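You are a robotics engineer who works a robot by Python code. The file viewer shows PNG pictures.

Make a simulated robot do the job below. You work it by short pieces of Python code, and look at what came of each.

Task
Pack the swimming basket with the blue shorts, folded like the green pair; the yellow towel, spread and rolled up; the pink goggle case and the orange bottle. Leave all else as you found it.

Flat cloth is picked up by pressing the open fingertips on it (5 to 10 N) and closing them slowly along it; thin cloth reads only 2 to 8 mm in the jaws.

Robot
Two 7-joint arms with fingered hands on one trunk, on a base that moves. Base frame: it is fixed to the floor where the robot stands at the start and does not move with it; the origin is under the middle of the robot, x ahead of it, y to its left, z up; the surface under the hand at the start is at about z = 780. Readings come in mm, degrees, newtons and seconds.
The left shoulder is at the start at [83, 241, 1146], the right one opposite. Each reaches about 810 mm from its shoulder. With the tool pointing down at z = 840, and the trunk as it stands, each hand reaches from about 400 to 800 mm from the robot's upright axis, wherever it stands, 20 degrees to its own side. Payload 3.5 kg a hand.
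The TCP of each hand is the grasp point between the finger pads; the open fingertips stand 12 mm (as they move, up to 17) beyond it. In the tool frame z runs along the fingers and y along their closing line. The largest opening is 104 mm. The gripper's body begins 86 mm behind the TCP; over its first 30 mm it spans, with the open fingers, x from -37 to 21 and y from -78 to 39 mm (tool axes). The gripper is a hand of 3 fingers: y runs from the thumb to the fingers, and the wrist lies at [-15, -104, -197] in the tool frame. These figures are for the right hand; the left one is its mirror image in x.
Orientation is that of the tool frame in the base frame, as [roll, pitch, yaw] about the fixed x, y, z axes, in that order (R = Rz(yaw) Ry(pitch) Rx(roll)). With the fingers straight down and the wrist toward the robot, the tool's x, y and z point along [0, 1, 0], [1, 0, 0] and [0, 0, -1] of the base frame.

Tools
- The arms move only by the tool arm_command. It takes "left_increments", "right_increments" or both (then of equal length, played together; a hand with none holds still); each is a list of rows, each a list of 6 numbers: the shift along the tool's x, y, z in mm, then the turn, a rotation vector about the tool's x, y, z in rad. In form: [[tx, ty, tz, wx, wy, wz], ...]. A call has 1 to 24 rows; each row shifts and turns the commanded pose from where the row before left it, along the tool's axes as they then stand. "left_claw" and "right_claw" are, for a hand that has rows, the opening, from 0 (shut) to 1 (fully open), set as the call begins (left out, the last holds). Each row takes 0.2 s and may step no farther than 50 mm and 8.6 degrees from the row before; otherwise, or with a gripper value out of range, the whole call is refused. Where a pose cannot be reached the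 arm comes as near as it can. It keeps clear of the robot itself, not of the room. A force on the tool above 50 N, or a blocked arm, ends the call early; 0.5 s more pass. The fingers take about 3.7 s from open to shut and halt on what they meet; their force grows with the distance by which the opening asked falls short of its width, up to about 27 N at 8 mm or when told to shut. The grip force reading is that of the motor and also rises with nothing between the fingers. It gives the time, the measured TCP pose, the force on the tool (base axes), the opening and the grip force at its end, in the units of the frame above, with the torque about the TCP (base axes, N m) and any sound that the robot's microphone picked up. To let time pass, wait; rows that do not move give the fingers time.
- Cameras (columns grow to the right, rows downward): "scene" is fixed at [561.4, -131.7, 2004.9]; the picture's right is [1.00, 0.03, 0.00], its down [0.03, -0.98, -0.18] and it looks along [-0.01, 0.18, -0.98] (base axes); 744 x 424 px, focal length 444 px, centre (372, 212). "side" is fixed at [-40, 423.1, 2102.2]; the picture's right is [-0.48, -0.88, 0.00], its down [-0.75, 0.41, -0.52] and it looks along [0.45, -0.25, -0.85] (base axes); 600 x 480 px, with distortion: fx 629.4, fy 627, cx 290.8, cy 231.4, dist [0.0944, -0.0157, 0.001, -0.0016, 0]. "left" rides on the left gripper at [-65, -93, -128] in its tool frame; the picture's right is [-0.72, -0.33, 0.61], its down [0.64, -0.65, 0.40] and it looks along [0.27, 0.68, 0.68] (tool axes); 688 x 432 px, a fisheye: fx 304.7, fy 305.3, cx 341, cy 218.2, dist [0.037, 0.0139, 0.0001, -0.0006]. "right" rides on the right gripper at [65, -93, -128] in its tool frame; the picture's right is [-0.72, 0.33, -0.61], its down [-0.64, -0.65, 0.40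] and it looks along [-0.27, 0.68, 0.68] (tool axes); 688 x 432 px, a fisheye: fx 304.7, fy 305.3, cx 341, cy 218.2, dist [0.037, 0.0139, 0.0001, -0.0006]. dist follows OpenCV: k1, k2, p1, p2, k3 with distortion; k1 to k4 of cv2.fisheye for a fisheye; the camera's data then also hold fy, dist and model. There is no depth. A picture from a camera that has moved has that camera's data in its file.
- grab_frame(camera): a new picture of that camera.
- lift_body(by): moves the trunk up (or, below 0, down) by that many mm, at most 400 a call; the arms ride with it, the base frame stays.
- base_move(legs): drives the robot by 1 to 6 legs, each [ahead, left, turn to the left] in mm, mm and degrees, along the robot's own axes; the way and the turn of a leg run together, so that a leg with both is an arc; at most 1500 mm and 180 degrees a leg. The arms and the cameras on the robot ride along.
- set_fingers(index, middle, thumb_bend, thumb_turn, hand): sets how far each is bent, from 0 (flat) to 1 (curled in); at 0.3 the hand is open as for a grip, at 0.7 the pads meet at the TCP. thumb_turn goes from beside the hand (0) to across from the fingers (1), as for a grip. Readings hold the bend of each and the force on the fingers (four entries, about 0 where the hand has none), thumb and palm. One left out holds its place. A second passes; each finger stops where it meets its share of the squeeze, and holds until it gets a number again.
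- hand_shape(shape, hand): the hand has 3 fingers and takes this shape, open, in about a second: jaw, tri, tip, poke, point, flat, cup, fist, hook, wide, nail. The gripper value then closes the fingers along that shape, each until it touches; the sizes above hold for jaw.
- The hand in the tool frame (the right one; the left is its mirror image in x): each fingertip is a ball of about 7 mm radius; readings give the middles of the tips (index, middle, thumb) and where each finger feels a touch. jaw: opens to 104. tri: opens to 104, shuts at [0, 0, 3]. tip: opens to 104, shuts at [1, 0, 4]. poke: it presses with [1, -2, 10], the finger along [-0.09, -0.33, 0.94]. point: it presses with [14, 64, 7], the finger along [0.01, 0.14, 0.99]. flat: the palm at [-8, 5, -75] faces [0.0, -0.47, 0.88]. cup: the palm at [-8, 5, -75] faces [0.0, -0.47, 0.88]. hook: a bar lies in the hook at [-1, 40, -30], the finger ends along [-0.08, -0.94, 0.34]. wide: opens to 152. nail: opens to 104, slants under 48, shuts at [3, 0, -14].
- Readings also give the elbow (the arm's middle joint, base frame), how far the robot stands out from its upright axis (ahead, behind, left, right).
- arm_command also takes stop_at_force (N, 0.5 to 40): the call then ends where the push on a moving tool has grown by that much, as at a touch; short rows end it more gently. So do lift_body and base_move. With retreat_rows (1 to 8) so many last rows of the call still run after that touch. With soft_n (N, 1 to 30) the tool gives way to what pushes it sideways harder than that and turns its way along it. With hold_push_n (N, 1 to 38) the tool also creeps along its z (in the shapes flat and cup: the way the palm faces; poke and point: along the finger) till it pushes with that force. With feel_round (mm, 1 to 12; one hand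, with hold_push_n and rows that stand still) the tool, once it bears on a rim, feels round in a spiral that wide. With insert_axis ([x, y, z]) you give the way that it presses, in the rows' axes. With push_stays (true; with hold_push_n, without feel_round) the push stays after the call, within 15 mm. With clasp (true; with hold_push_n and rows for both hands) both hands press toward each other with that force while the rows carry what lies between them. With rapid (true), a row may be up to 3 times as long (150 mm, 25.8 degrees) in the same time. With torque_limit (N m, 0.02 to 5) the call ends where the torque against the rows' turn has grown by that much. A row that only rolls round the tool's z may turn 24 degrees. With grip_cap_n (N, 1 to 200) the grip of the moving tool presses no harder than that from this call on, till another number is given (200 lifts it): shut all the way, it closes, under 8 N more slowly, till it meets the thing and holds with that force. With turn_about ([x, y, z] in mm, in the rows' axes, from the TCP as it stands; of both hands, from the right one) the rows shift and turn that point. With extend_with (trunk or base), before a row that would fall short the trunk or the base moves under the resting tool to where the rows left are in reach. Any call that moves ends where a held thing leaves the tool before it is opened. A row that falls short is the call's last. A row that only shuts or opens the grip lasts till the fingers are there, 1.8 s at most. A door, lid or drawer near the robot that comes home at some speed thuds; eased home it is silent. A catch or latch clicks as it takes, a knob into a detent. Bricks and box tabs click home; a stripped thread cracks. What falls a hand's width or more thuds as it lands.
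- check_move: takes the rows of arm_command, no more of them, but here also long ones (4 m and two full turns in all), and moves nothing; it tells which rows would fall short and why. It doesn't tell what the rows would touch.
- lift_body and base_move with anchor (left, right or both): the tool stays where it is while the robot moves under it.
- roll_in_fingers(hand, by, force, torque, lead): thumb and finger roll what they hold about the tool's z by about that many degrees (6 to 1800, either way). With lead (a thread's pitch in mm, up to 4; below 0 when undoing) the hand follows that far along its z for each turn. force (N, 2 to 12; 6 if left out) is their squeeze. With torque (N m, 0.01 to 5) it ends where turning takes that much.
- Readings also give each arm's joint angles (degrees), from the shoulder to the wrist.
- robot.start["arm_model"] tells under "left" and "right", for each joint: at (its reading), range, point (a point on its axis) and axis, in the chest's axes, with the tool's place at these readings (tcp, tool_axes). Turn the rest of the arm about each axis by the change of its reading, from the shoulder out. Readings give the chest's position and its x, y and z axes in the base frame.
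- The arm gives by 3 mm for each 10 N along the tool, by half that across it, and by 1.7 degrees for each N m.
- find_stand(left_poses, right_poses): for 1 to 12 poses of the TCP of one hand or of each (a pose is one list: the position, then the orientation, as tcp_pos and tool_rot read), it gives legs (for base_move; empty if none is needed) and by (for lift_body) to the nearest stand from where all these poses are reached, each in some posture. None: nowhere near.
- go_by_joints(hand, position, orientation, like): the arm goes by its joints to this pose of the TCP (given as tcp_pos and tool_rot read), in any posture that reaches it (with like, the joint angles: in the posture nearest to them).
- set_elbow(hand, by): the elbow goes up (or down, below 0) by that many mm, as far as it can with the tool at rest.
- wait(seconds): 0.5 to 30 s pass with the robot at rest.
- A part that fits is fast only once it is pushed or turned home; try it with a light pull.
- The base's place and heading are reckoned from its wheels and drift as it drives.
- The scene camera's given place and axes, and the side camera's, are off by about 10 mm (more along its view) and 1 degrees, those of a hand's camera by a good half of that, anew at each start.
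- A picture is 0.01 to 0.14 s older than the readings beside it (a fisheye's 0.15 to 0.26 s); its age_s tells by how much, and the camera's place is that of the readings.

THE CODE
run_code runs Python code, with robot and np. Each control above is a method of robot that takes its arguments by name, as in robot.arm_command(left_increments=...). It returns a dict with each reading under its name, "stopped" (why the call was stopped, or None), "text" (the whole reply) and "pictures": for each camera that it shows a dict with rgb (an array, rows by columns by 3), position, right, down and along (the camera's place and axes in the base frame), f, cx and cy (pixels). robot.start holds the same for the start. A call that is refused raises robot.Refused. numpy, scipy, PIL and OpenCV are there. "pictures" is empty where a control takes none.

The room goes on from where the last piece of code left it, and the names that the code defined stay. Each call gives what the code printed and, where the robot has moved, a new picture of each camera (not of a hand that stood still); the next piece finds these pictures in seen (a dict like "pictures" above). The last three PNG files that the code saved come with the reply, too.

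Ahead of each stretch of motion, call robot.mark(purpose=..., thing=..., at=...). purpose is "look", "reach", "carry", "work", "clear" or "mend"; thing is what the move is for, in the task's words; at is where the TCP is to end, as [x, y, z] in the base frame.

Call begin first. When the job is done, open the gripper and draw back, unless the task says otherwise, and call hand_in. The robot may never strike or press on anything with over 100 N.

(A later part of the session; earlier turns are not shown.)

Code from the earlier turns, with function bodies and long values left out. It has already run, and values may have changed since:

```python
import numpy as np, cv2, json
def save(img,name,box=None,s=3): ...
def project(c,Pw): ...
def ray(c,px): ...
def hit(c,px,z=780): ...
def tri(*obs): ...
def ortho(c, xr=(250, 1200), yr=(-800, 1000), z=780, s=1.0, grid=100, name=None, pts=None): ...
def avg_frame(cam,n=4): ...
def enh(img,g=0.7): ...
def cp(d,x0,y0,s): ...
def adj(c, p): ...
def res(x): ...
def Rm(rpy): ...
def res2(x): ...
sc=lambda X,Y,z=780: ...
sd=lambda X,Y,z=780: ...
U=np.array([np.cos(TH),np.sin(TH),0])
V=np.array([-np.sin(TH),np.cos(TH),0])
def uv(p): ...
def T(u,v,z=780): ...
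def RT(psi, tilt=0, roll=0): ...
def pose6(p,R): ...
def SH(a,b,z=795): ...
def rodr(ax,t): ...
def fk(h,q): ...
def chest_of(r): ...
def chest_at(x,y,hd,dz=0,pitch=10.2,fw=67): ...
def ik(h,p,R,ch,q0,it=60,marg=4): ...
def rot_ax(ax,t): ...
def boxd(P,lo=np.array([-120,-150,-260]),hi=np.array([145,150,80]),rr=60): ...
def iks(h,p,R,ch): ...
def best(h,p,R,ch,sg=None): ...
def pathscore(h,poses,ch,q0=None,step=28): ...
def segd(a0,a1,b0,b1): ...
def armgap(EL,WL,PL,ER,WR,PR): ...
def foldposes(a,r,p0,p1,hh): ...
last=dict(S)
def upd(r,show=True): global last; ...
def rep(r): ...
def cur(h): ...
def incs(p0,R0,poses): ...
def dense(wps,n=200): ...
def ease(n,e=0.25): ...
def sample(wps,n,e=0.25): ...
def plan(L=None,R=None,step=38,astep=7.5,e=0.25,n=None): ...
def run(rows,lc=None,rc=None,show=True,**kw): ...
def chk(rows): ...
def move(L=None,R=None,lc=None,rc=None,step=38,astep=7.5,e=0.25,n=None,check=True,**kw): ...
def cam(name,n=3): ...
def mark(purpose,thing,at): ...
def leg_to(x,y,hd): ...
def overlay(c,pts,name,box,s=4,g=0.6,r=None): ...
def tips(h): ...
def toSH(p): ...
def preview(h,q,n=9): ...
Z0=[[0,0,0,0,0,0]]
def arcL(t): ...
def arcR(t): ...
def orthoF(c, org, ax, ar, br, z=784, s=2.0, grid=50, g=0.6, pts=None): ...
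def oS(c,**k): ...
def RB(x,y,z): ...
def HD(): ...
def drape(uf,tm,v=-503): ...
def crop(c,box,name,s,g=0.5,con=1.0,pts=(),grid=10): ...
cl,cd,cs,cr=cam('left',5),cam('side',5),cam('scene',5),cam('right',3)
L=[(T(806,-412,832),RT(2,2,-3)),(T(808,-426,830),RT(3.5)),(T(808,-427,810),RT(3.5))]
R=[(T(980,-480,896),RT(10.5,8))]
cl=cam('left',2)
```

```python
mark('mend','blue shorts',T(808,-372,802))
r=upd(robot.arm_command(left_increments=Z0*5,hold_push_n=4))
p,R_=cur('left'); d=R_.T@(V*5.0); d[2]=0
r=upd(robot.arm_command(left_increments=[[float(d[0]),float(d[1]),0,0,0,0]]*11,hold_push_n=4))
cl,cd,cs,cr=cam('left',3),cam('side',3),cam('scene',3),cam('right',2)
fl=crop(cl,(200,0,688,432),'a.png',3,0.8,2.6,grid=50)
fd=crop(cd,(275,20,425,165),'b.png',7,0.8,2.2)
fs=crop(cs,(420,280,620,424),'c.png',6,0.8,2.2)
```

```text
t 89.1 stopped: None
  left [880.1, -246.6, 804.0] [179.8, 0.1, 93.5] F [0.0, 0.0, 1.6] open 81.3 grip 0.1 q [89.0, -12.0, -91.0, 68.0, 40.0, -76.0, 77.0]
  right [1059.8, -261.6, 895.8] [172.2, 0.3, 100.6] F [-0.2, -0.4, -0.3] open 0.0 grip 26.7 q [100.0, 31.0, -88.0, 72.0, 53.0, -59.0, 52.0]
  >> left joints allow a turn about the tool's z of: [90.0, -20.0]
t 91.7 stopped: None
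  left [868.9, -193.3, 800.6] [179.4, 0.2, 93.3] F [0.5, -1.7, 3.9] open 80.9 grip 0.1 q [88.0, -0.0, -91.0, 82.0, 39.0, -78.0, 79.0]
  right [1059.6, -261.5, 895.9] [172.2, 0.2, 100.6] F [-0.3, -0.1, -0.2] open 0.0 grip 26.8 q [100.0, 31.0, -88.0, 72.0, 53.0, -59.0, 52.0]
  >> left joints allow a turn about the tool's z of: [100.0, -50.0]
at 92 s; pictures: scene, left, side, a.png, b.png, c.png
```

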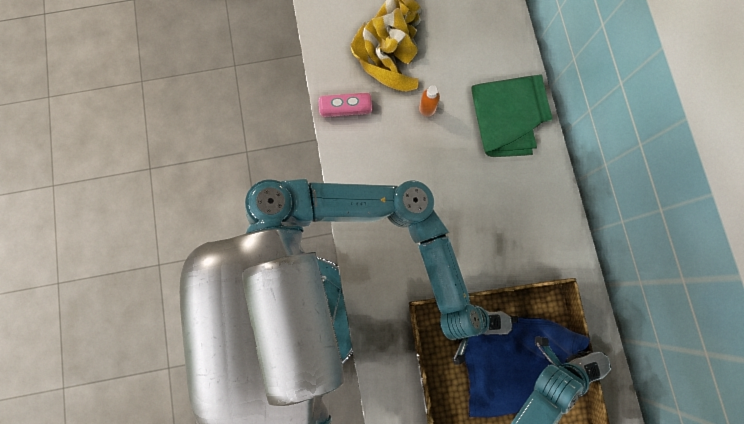

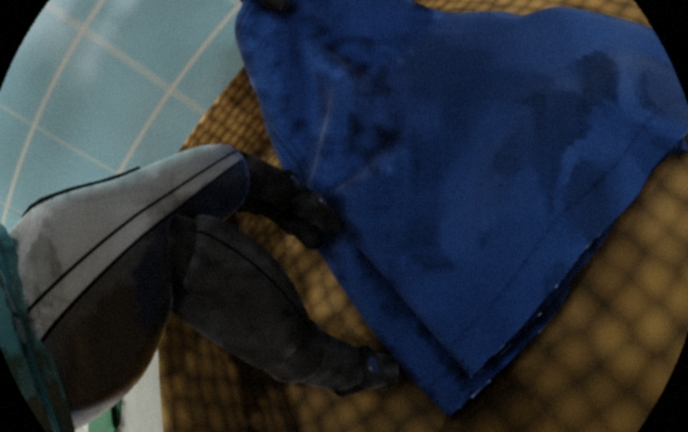

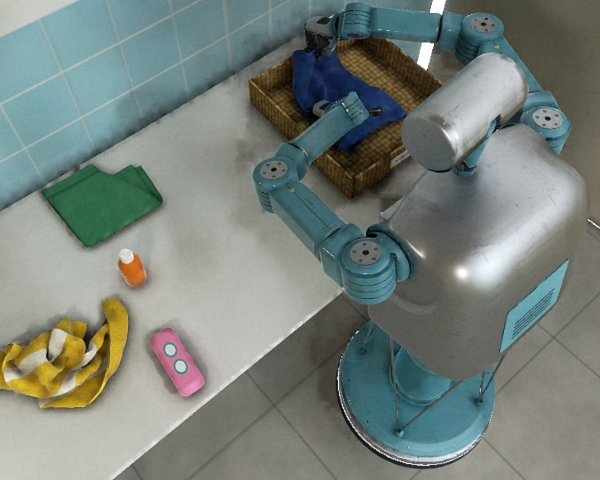

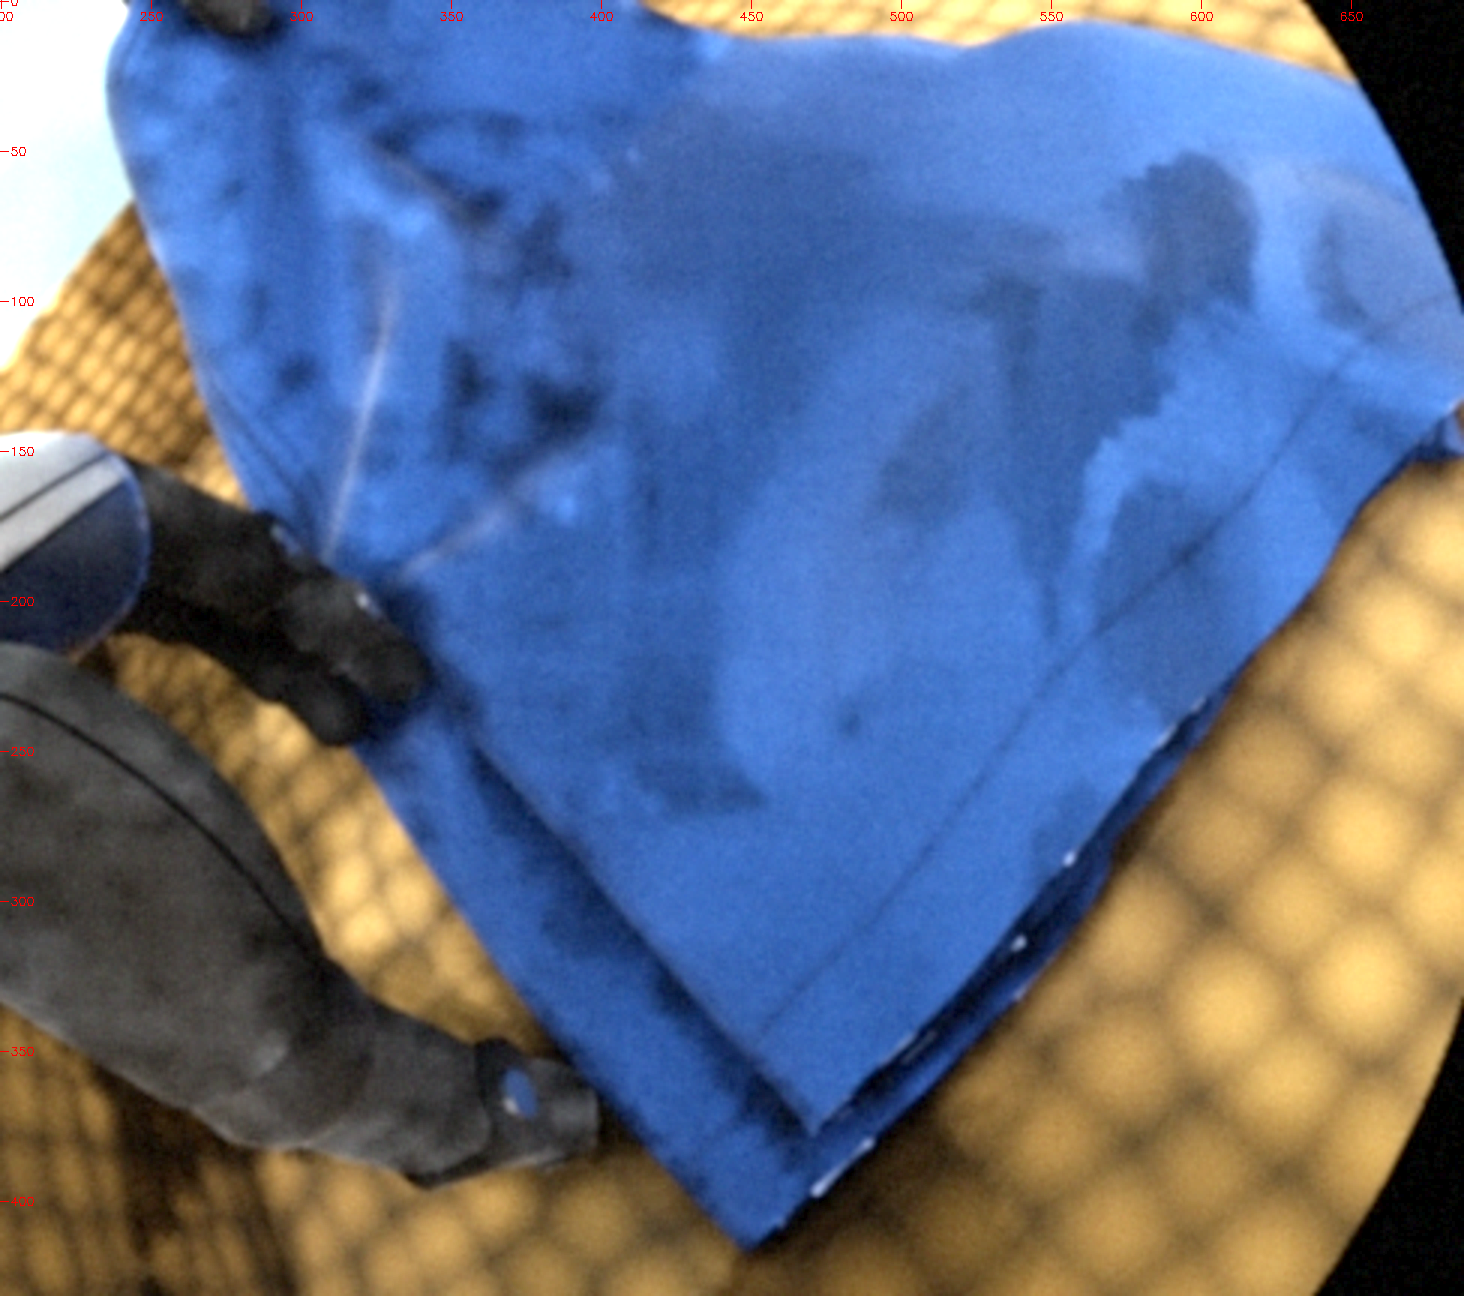

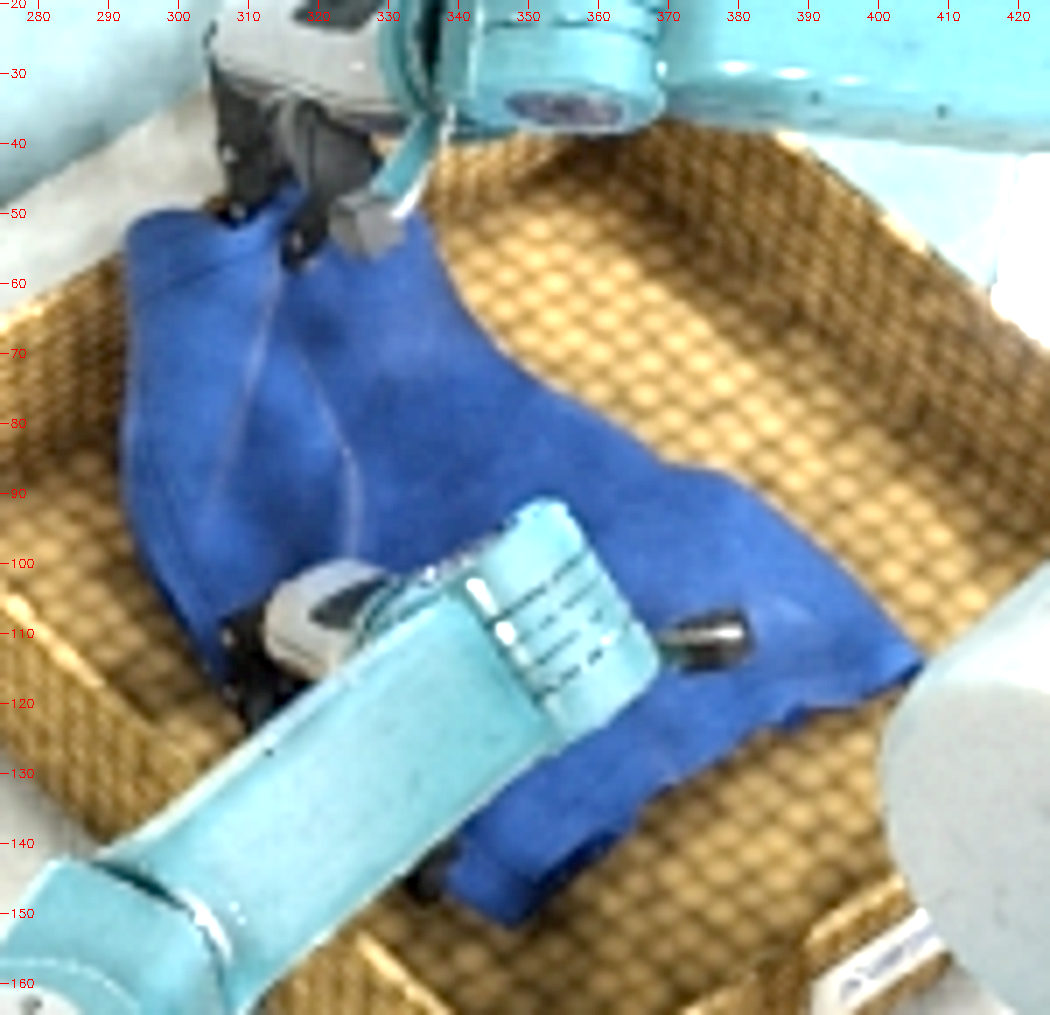

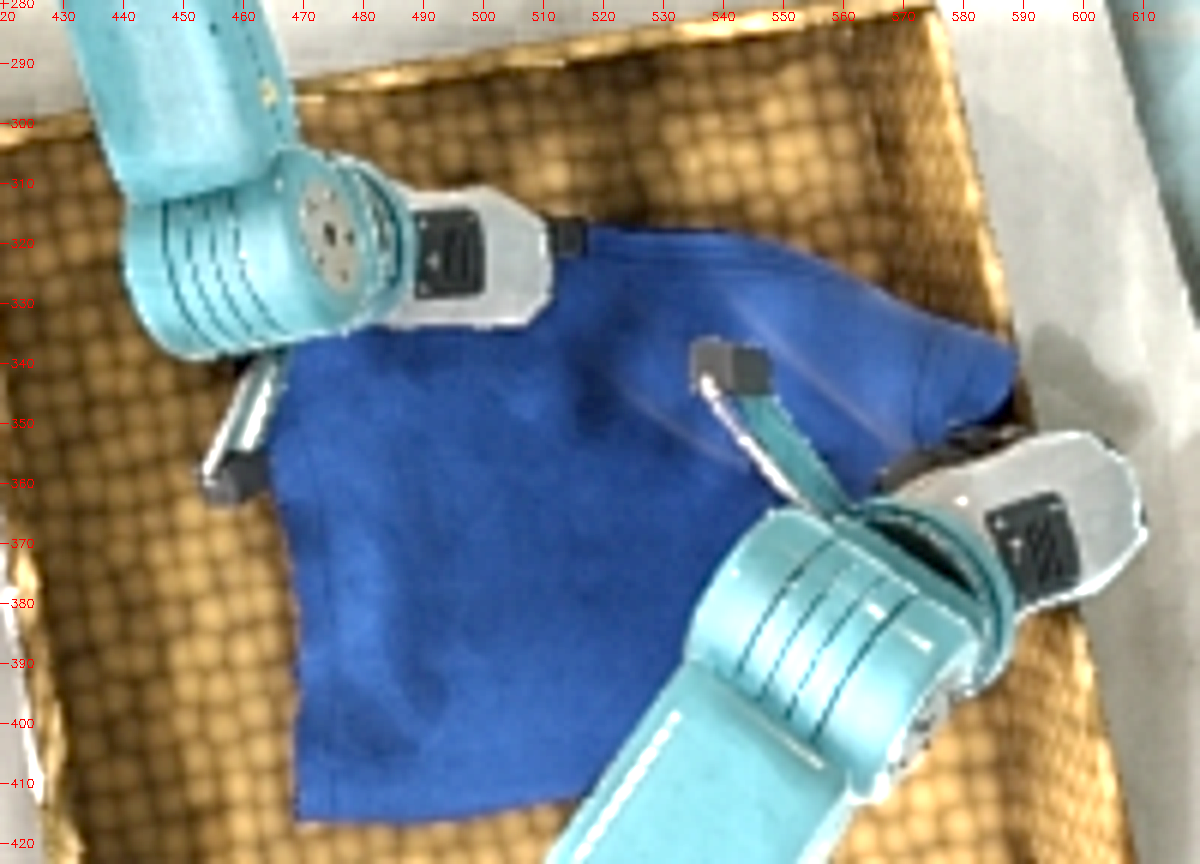

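```python
cl,cd,cs=cam('left',8),cam('side',8),cam('scene',8)
fl=crop(cl,(540,0,688,290),'a.png',5,0.9,3.2,grid=20)
fd=crop(cd,(335,75,415,158),'b.png',13,0.9,2.6)
fs=crop(cs,(450,335,540,424),'c.png',12,0.9,2.6)
for n,px in dict(Rin=(449,416),Lin=(472,377),Rout=(686,151),crotch=(335,215),notch=(522,14)).items():
    print(n,[uv(hit(cl,px,z)).round().tolist() for z in (792,802)])
print(uv(hit(cd,(406.2,114.2),798)),uv(hit(cd,(387.5,122.5),794)),uv(hit(cs,(469,416.5),798)))
```

```text
Rin [[727.0, -378.0, 792.0], [726.0, -381.0, 802.0]]
Lin [[734.0, -395.0, 792.0], [732.0, -397.0, 802.0]]
Rout [[725.0, -528.0, 792.0], [724.0, -520.0, 802.0]]
crotch [[861.0, -390.0, 792.0], [850.0, -392.0, 802.0]]
notch [[860.0, -589.0, 792.0], [849.0, -576.0, 802.0]]
[ 716.9 -585.8  798. ] [ 731.2 -529.3  794. ] [ 713.6 -587.2  798. ]
at 92 s; pictures: a.png, b.png, c.png
```

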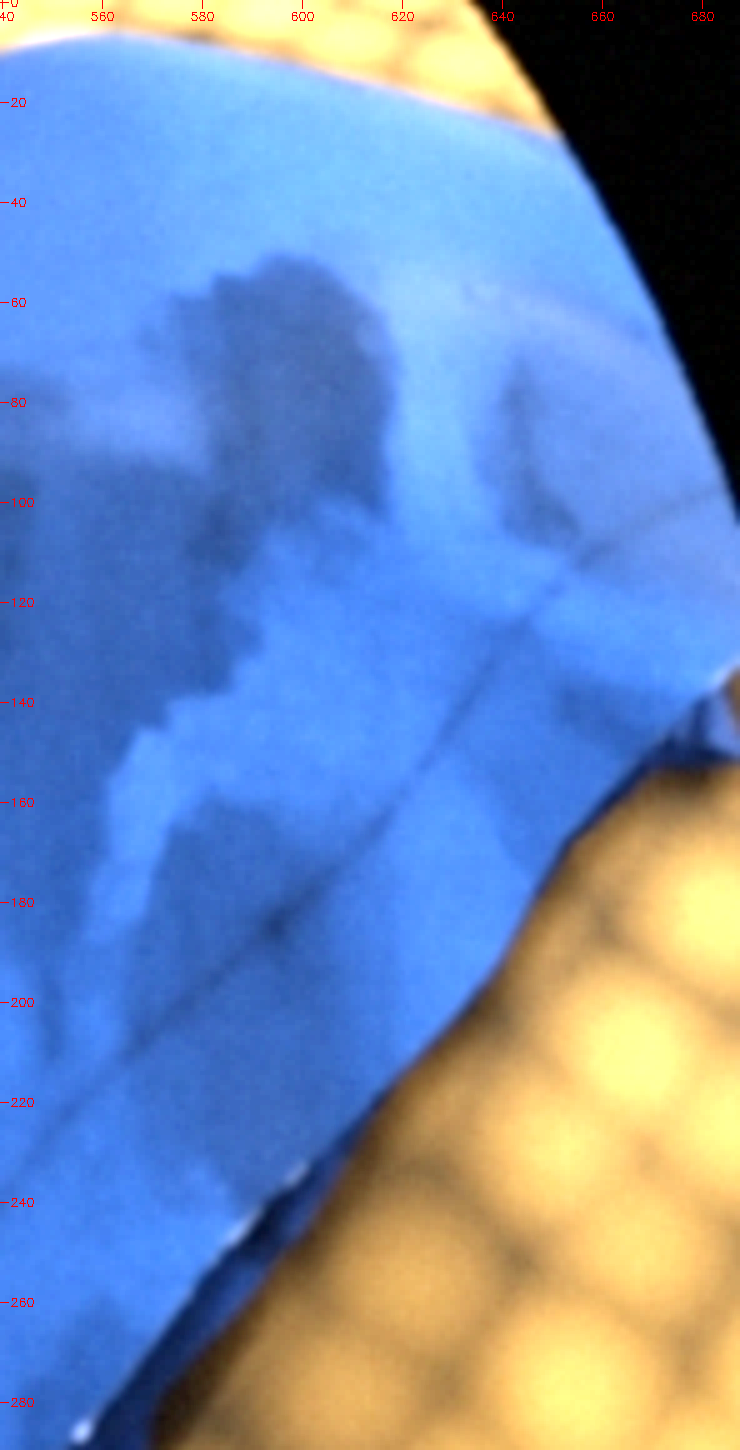

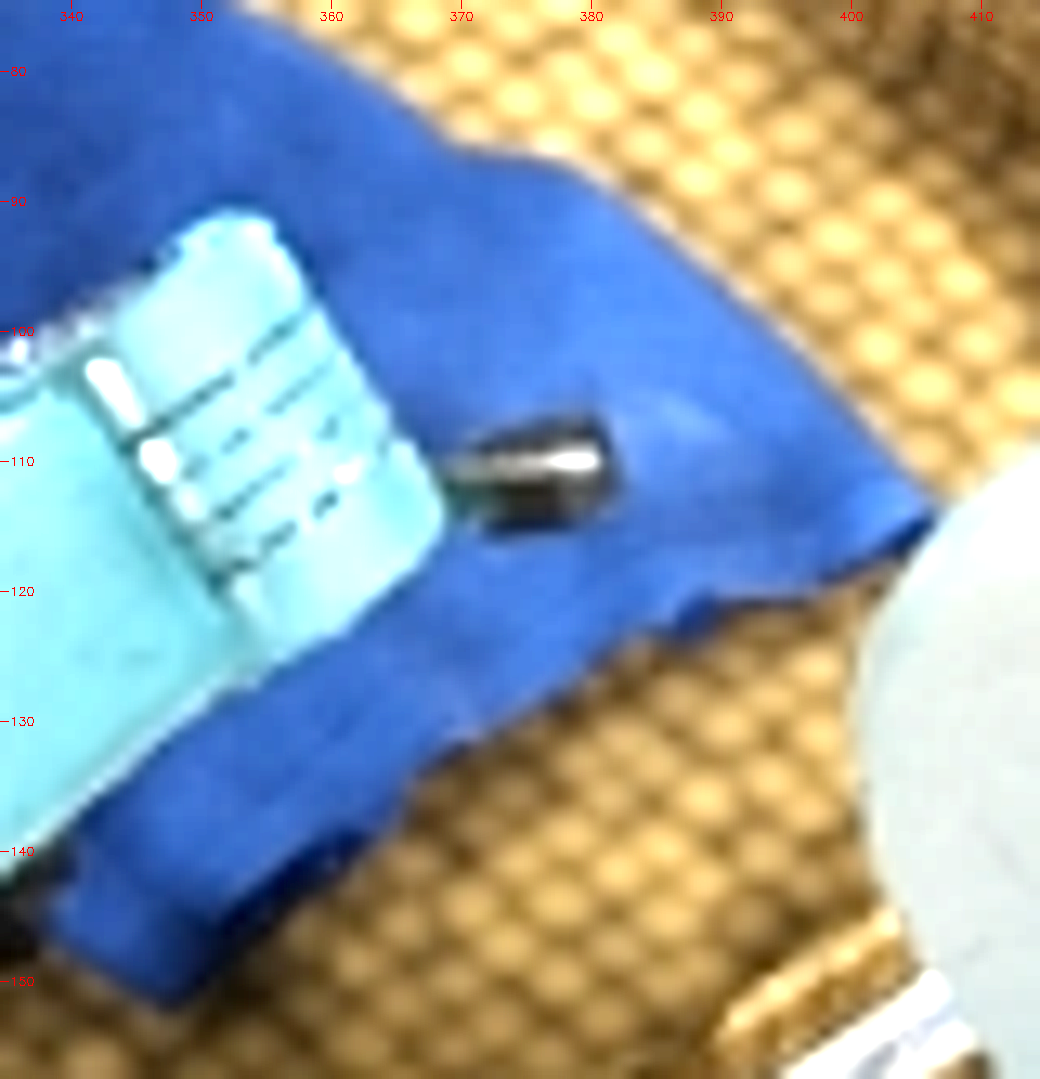

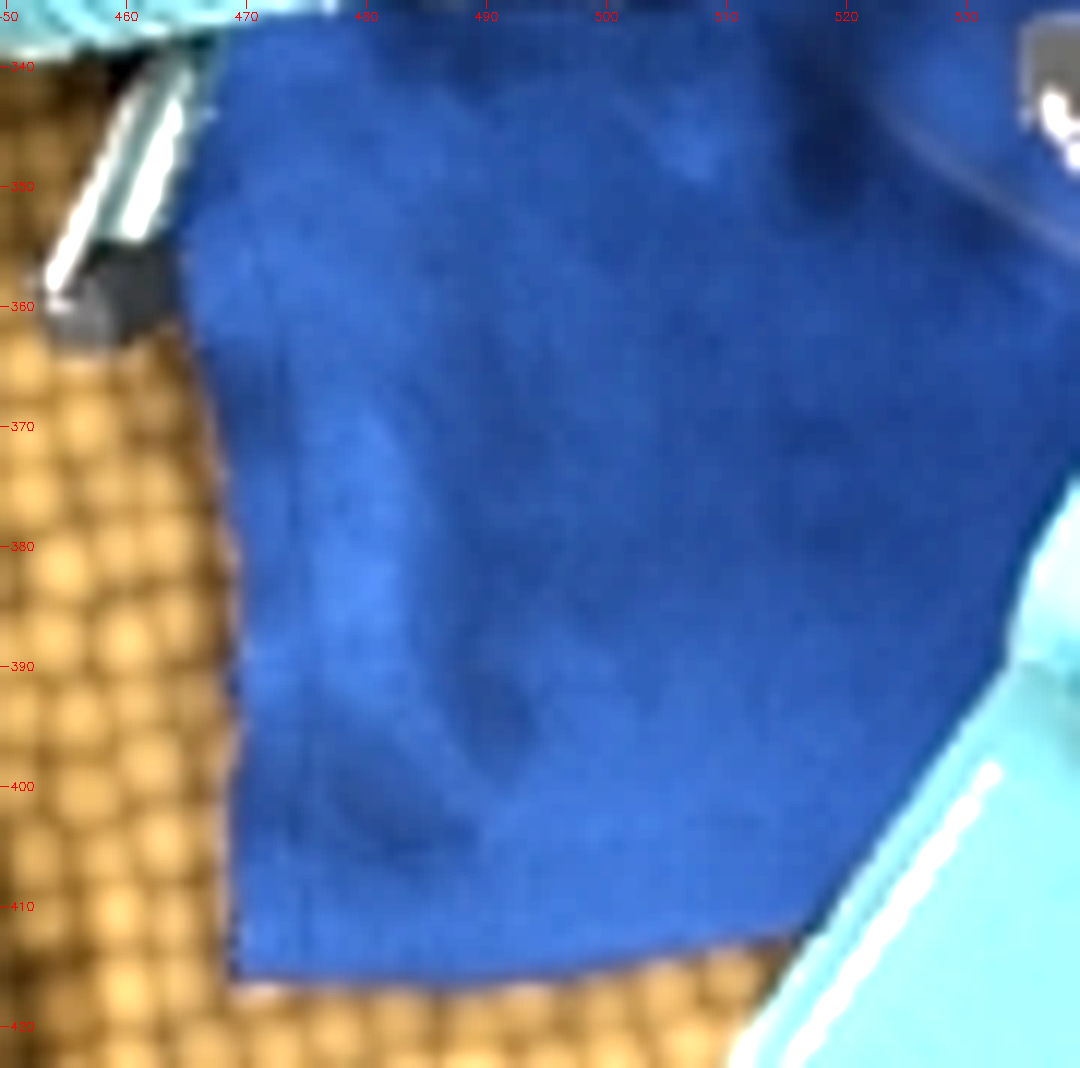

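```python
mark('clear','blue shorts',T(760,-200,960))
r=move(L=[(T(806,-368,835),RT(2)),(T(790,-330,915),RT(-12)),(T(770,-215,960),RT(-35))],lc=0.45,step=34)
mark('carry','blue shorts',T(1052,-520,935))
r=move(R=[(T(1020,-502,905),RT(10.5,15)),(T(1052,-520,935),RT(10.5,28))],step=12)
cl,cd,cs=cam('left',3),cam('side',3),cam('scene',3)
fl=crop(cl,(250,0,600,220),'a.png',4,0.8,2.6,grid=50)
fd=crop(cd,(265,5,415,150),'b.png',7,0.8,2.2)
fs=crop(cs,(440,280,640,424),'c.png',6,0.8,2.2)
```

```text
every row is in reach
t 94.3 stopped: None
  left [798.9, -46.4, 959.1] [-179.6, 0.3, 55.2] F [0.3, 0.5, 0.3] open 46.6 grip 0.0 q [98.0, 37.0, -72.0, 111.0, 76.0, -72.0, 27.0]
  right [1059.8, -261.7, 895.7] [172.2, 0.2, 100.6] F [-0.7, -0.3, 0.0] open 0.0 grip 27.2 q [100.0, 31.0, -88.0, 72.0, 53.0, -58.0, 52.0]
  >> left joints allow a turn about the tool's z of: [160.0, -180.0]
every row is in reach
t 97.0 stopped: None
  left [798.9, -46.6, 959.2] [-179.6, 0.4, 55.3] F [0.0, 0.6, 0.3] open 46.6 grip 0.1 q [98.0, 37.0, -72.0, 111.0, 76.0, -72.0, 27.0]
  right [1137.9, -284.7, 935.2] [151.8, 0.2, 100.5] F [-0.6, -1.1, -0.6] open 0.0 grip 27.5 q [96.0, 32.0, -85.0, 66.0, 33.0, -41.0, 59.0]
  >> right joints allow a turn about the tool's z of: [70.0, -20.0]
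at 97 s; pictures: scene, right, left, side, a.png, b.png, c.png
```

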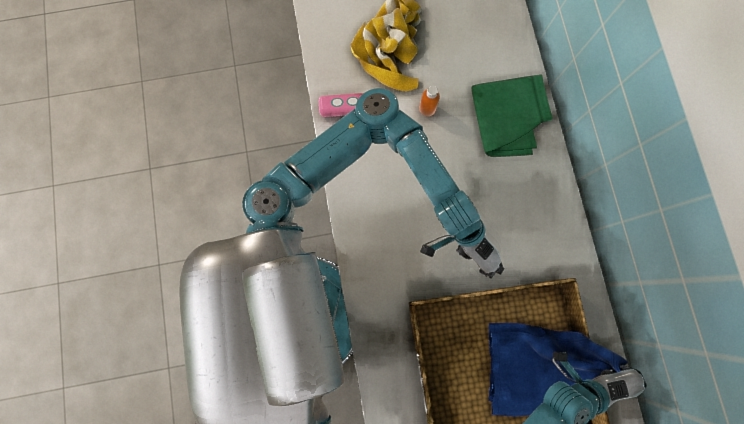

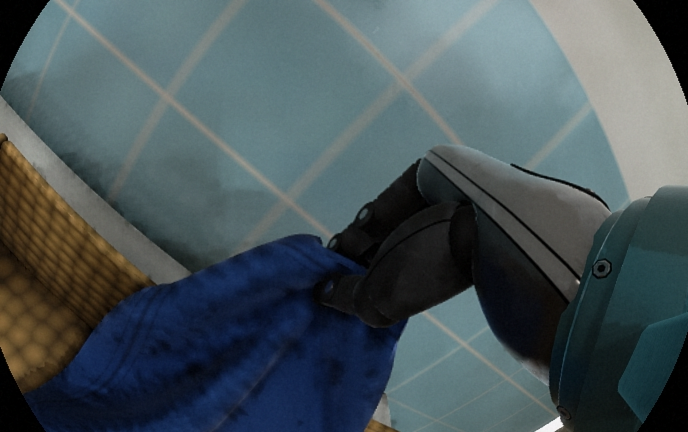

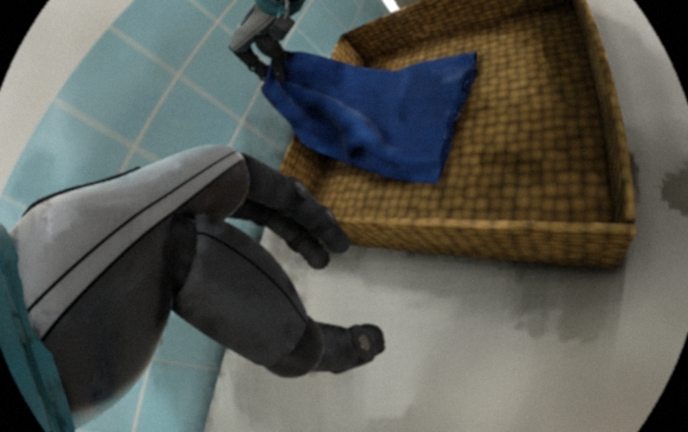

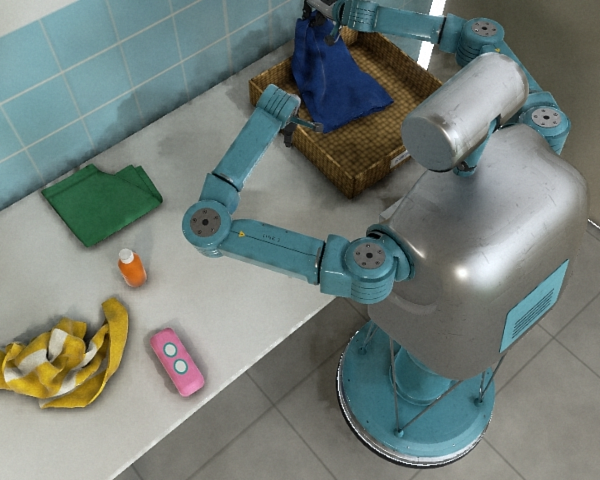

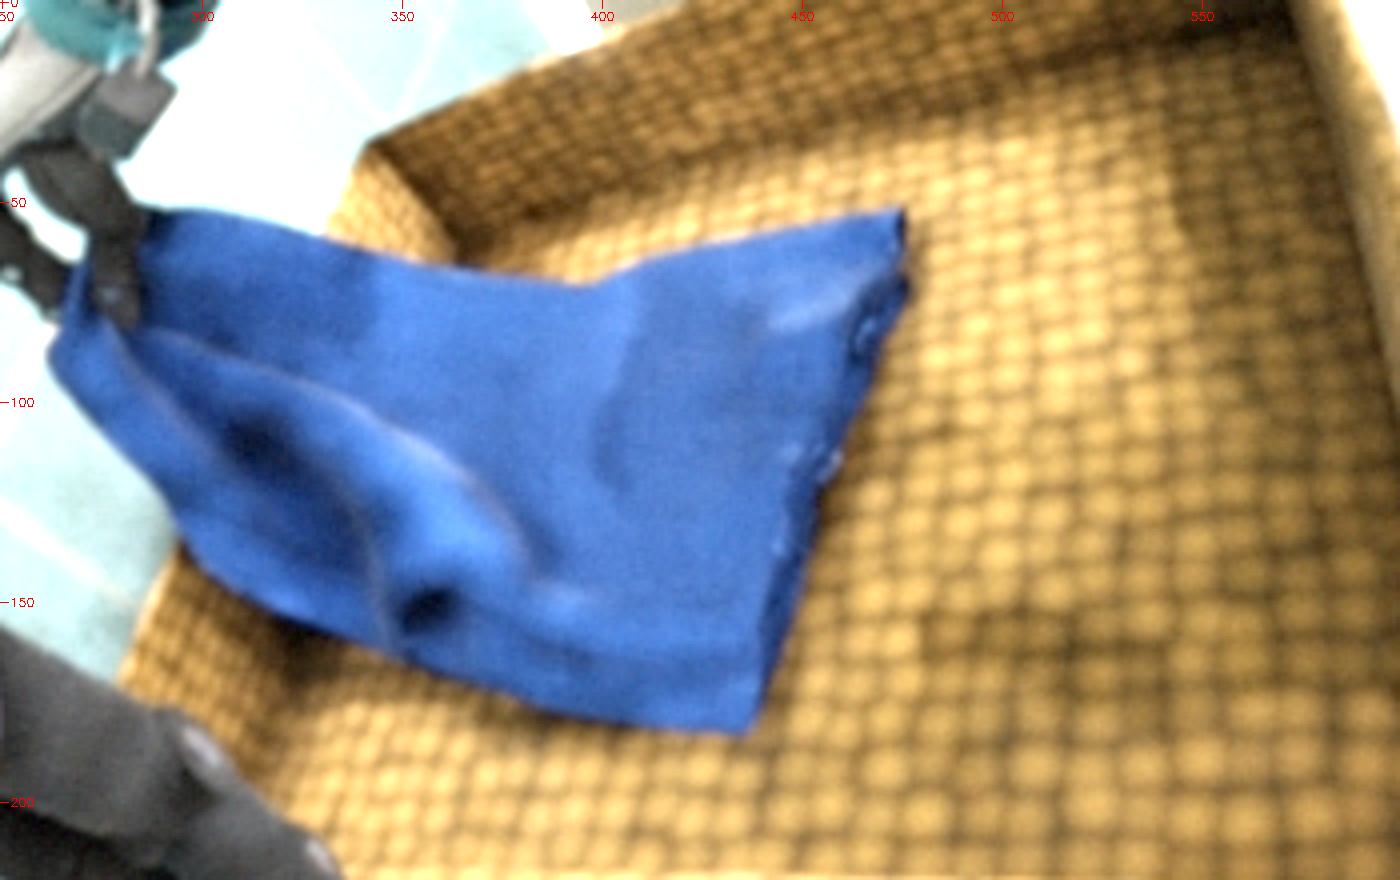

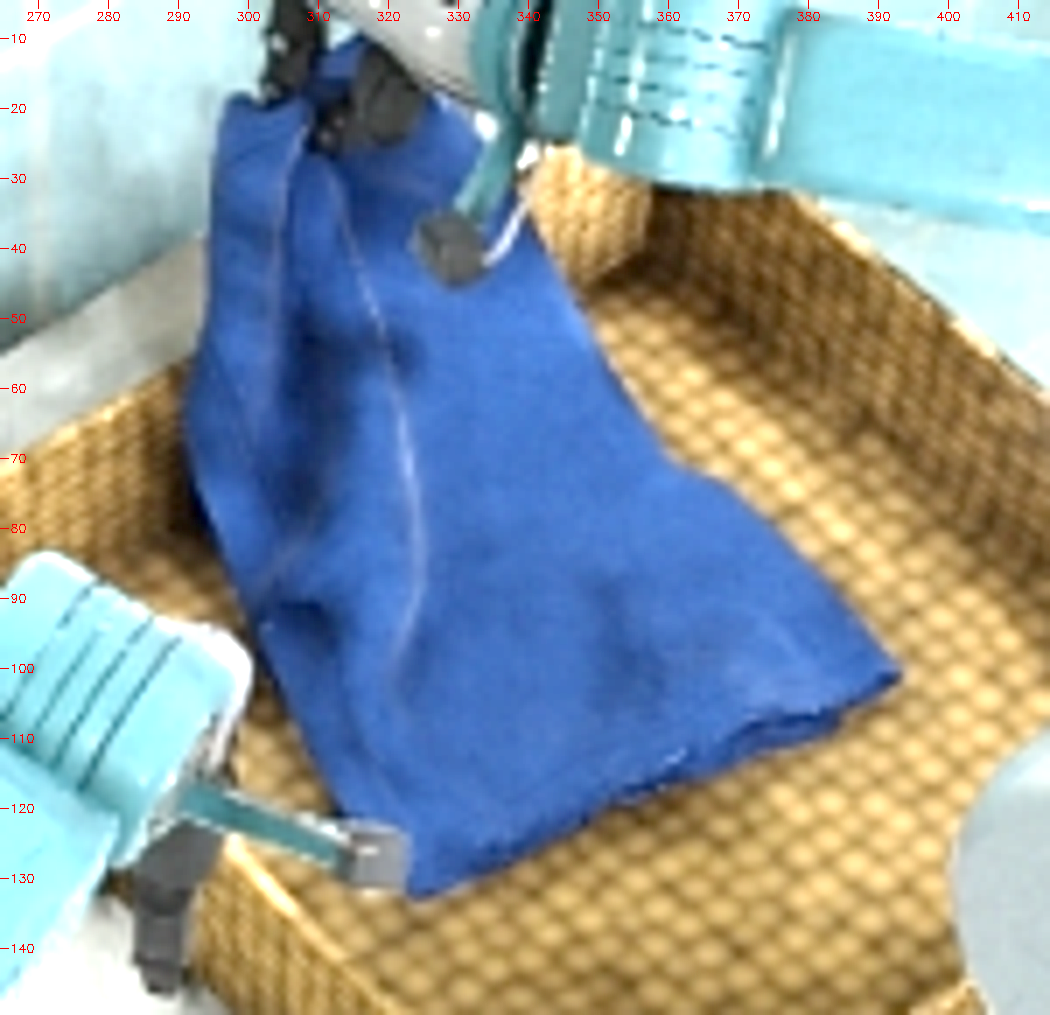

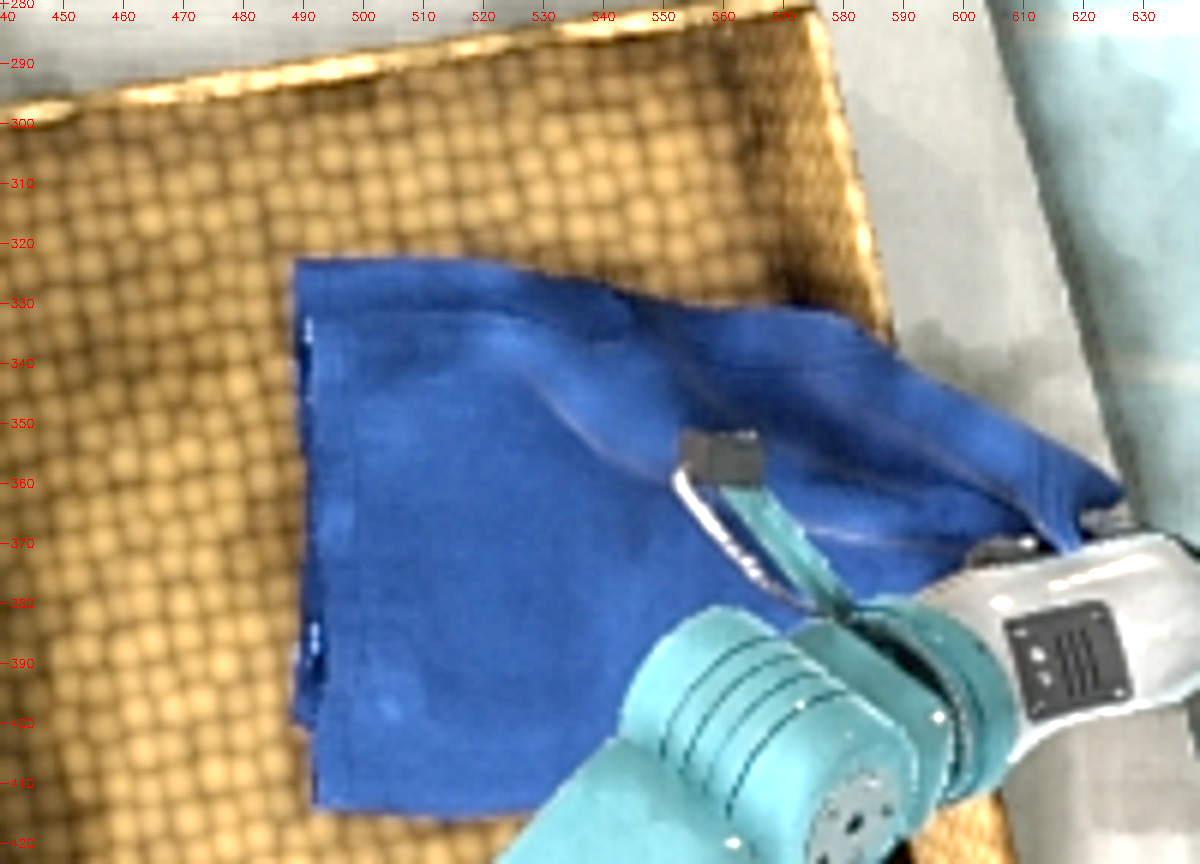

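```python
K={}
for n,o in dict(Rin=(fs(293,258),fl(750,735),fd(420,900)),Lout=(fs(313,810),fl(902,210),fd(902,677)),Rout=(fs(293,722),fl(908,290),fd(838,722)),crotch=(fs(640,320),fl(400,650),fd(262,622)),notch=(fl(590,287),fd(668,462))).items():
    p,e=tri(*o); K[n]=p; print(n,p,uv(p),e)
d=K['Rin']-K['Rout']; print('hem heading',np.degrees(np.arctan2(-d[0],d[1]))); d=K['crotch']-K['notch']; print('hinge heading',np.degrees(np.arctan2(-d[0],d[1])),np.linalg.norm(d))
print([t for t in tips('right')])
```

```text
Rin [ 873.9 -192.   795.8] [ 813.3 -373.1  795.8] [1.8, 1.4, 0.6]
Lout [ 878.5 -414.2  802.2] [ 770.6 -591.2  802.2] [1.0, 0.9, 1.2]
Rout [ 873.8 -382.2  793.1] [ 772.8 -558.9  793.1] [1.2, 1.6, 2.3]
crotch [1026.7 -210.   797.2] [ 958.8 -423.1  797.2] [2.9, 2.3, 1.8]
notch [1018.  -392.7  803.1] [ 911.4 -599.8  803.1] [1.4, 1.4]
hem heading -0.04987829398768346
hinge heading -2.7551484789767806 183.02162880996633
[array([1139.6, -278.4,  932. ]), array([1142.9, -294.2,  932.3]), array([1128.8, -287. ,  926.7])]
at 97 s; pictures: none, as the robot has not moved
```

```python
def flip(ph,tilt,r=153,y=-293,psi=0):
    R_=RT(psi,tilt); tip=np.array([1015+r*np.cos(np.radians(ph)),y,800+r*np.sin(np.radians(ph))])
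    return (tip-R_@np.array([0,-6,10]),R_)
W=[flip(65,40,163,-288,6),flip(90,52,158,-291,2),flip(120,55),flip(140,48),flip(152,40)]
for back in (0,50,80):
    bx,by,hd=last['robot x, y, heading']; p=np.array([bx,by,0])-back*U; ch=chest_at(p[0],p[1],hd,-50,13.2,84)
    print(back,[round(best('right',p_,R_,ch,-1)[0]) for p_,R_ in W+[(np.array([820,-293,880.]),RT(0,15)),(np.array([790,-293,900.]),RT(0,5))]])
ps,rows=plan(R=W,step=18,astep=5); chk(rows); print([w[0] for w in W])
```

```text
0 [51, 31, 18, 12, 10, 4, 3]
50 [46, 44, 29, 22, 20, 15, 14]
80 [31, 53, 36, 29, 27, 21, 21]
every row is in reach
[array([1082.1, -288.2,  959.2]), array([1010.8, -291.1,  968.9]), array([ 933.7, -293. ,  943.2]), array([ 894.4, -293. ,  909.5]), array([ 878.1, -293. ,  883.3])]
at 97 s; pictures: scene, side
```

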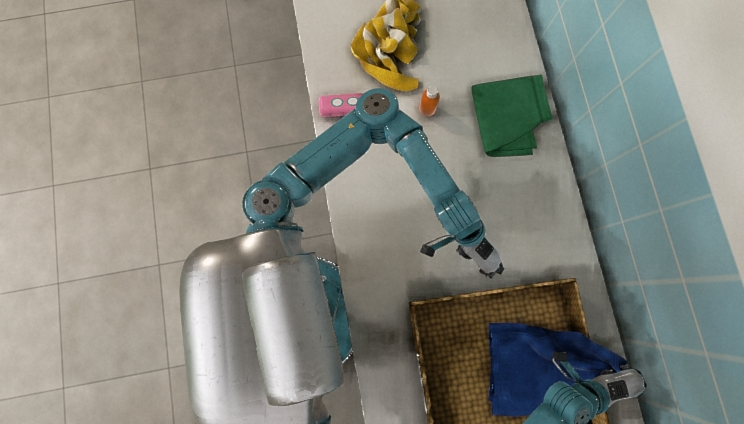

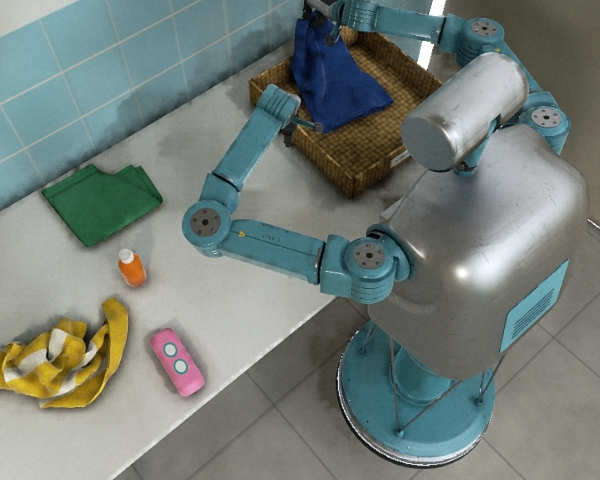

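```python
mark('work','blue shorts',W[-1][0])
r=move(R=W,step=18,astep=5,check=False)
print(uv(last['right_elbow']))
cl,cd,cs=cam('left',3),cam('side',3),cam('scene',3)
fl=crop(cl,(280,0,630,220),'a.png',4,0.8,2.6,grid=50)
fd=crop(cd,(275,15,425,160),'b.png',7,0.8,2.2)
fs=crop(cs,(420,280,620,424),'c.png',6,0.8,2.2)
```

```text
t 102.1 stopped: None
  left [798.9, -46.6, 959.2] [-179.6, 0.4, 55.3] F [-0.2, 0.0, 0.5] open 46.6 grip 0.0 q [98.0, 37.0, -72.0, 111.0, 76.0, -72.0, 27.0]
  right [878.2, -292.2, 884.7] [140.2, 0.0, 90.0] F [-0.8, -0.3, 0.2] open 0.0 grip 26.7 q [74.0, 47.0, -88.0, 133.0, -14.0, -98.0, 92.0]
  >> right joints allow a turn about the tool's z of: [90.0, -320.0]
[ 545.8 -719.2  984. ]
at 102 s; pictures: scene, right, side, a.png, b.png, c.png
```

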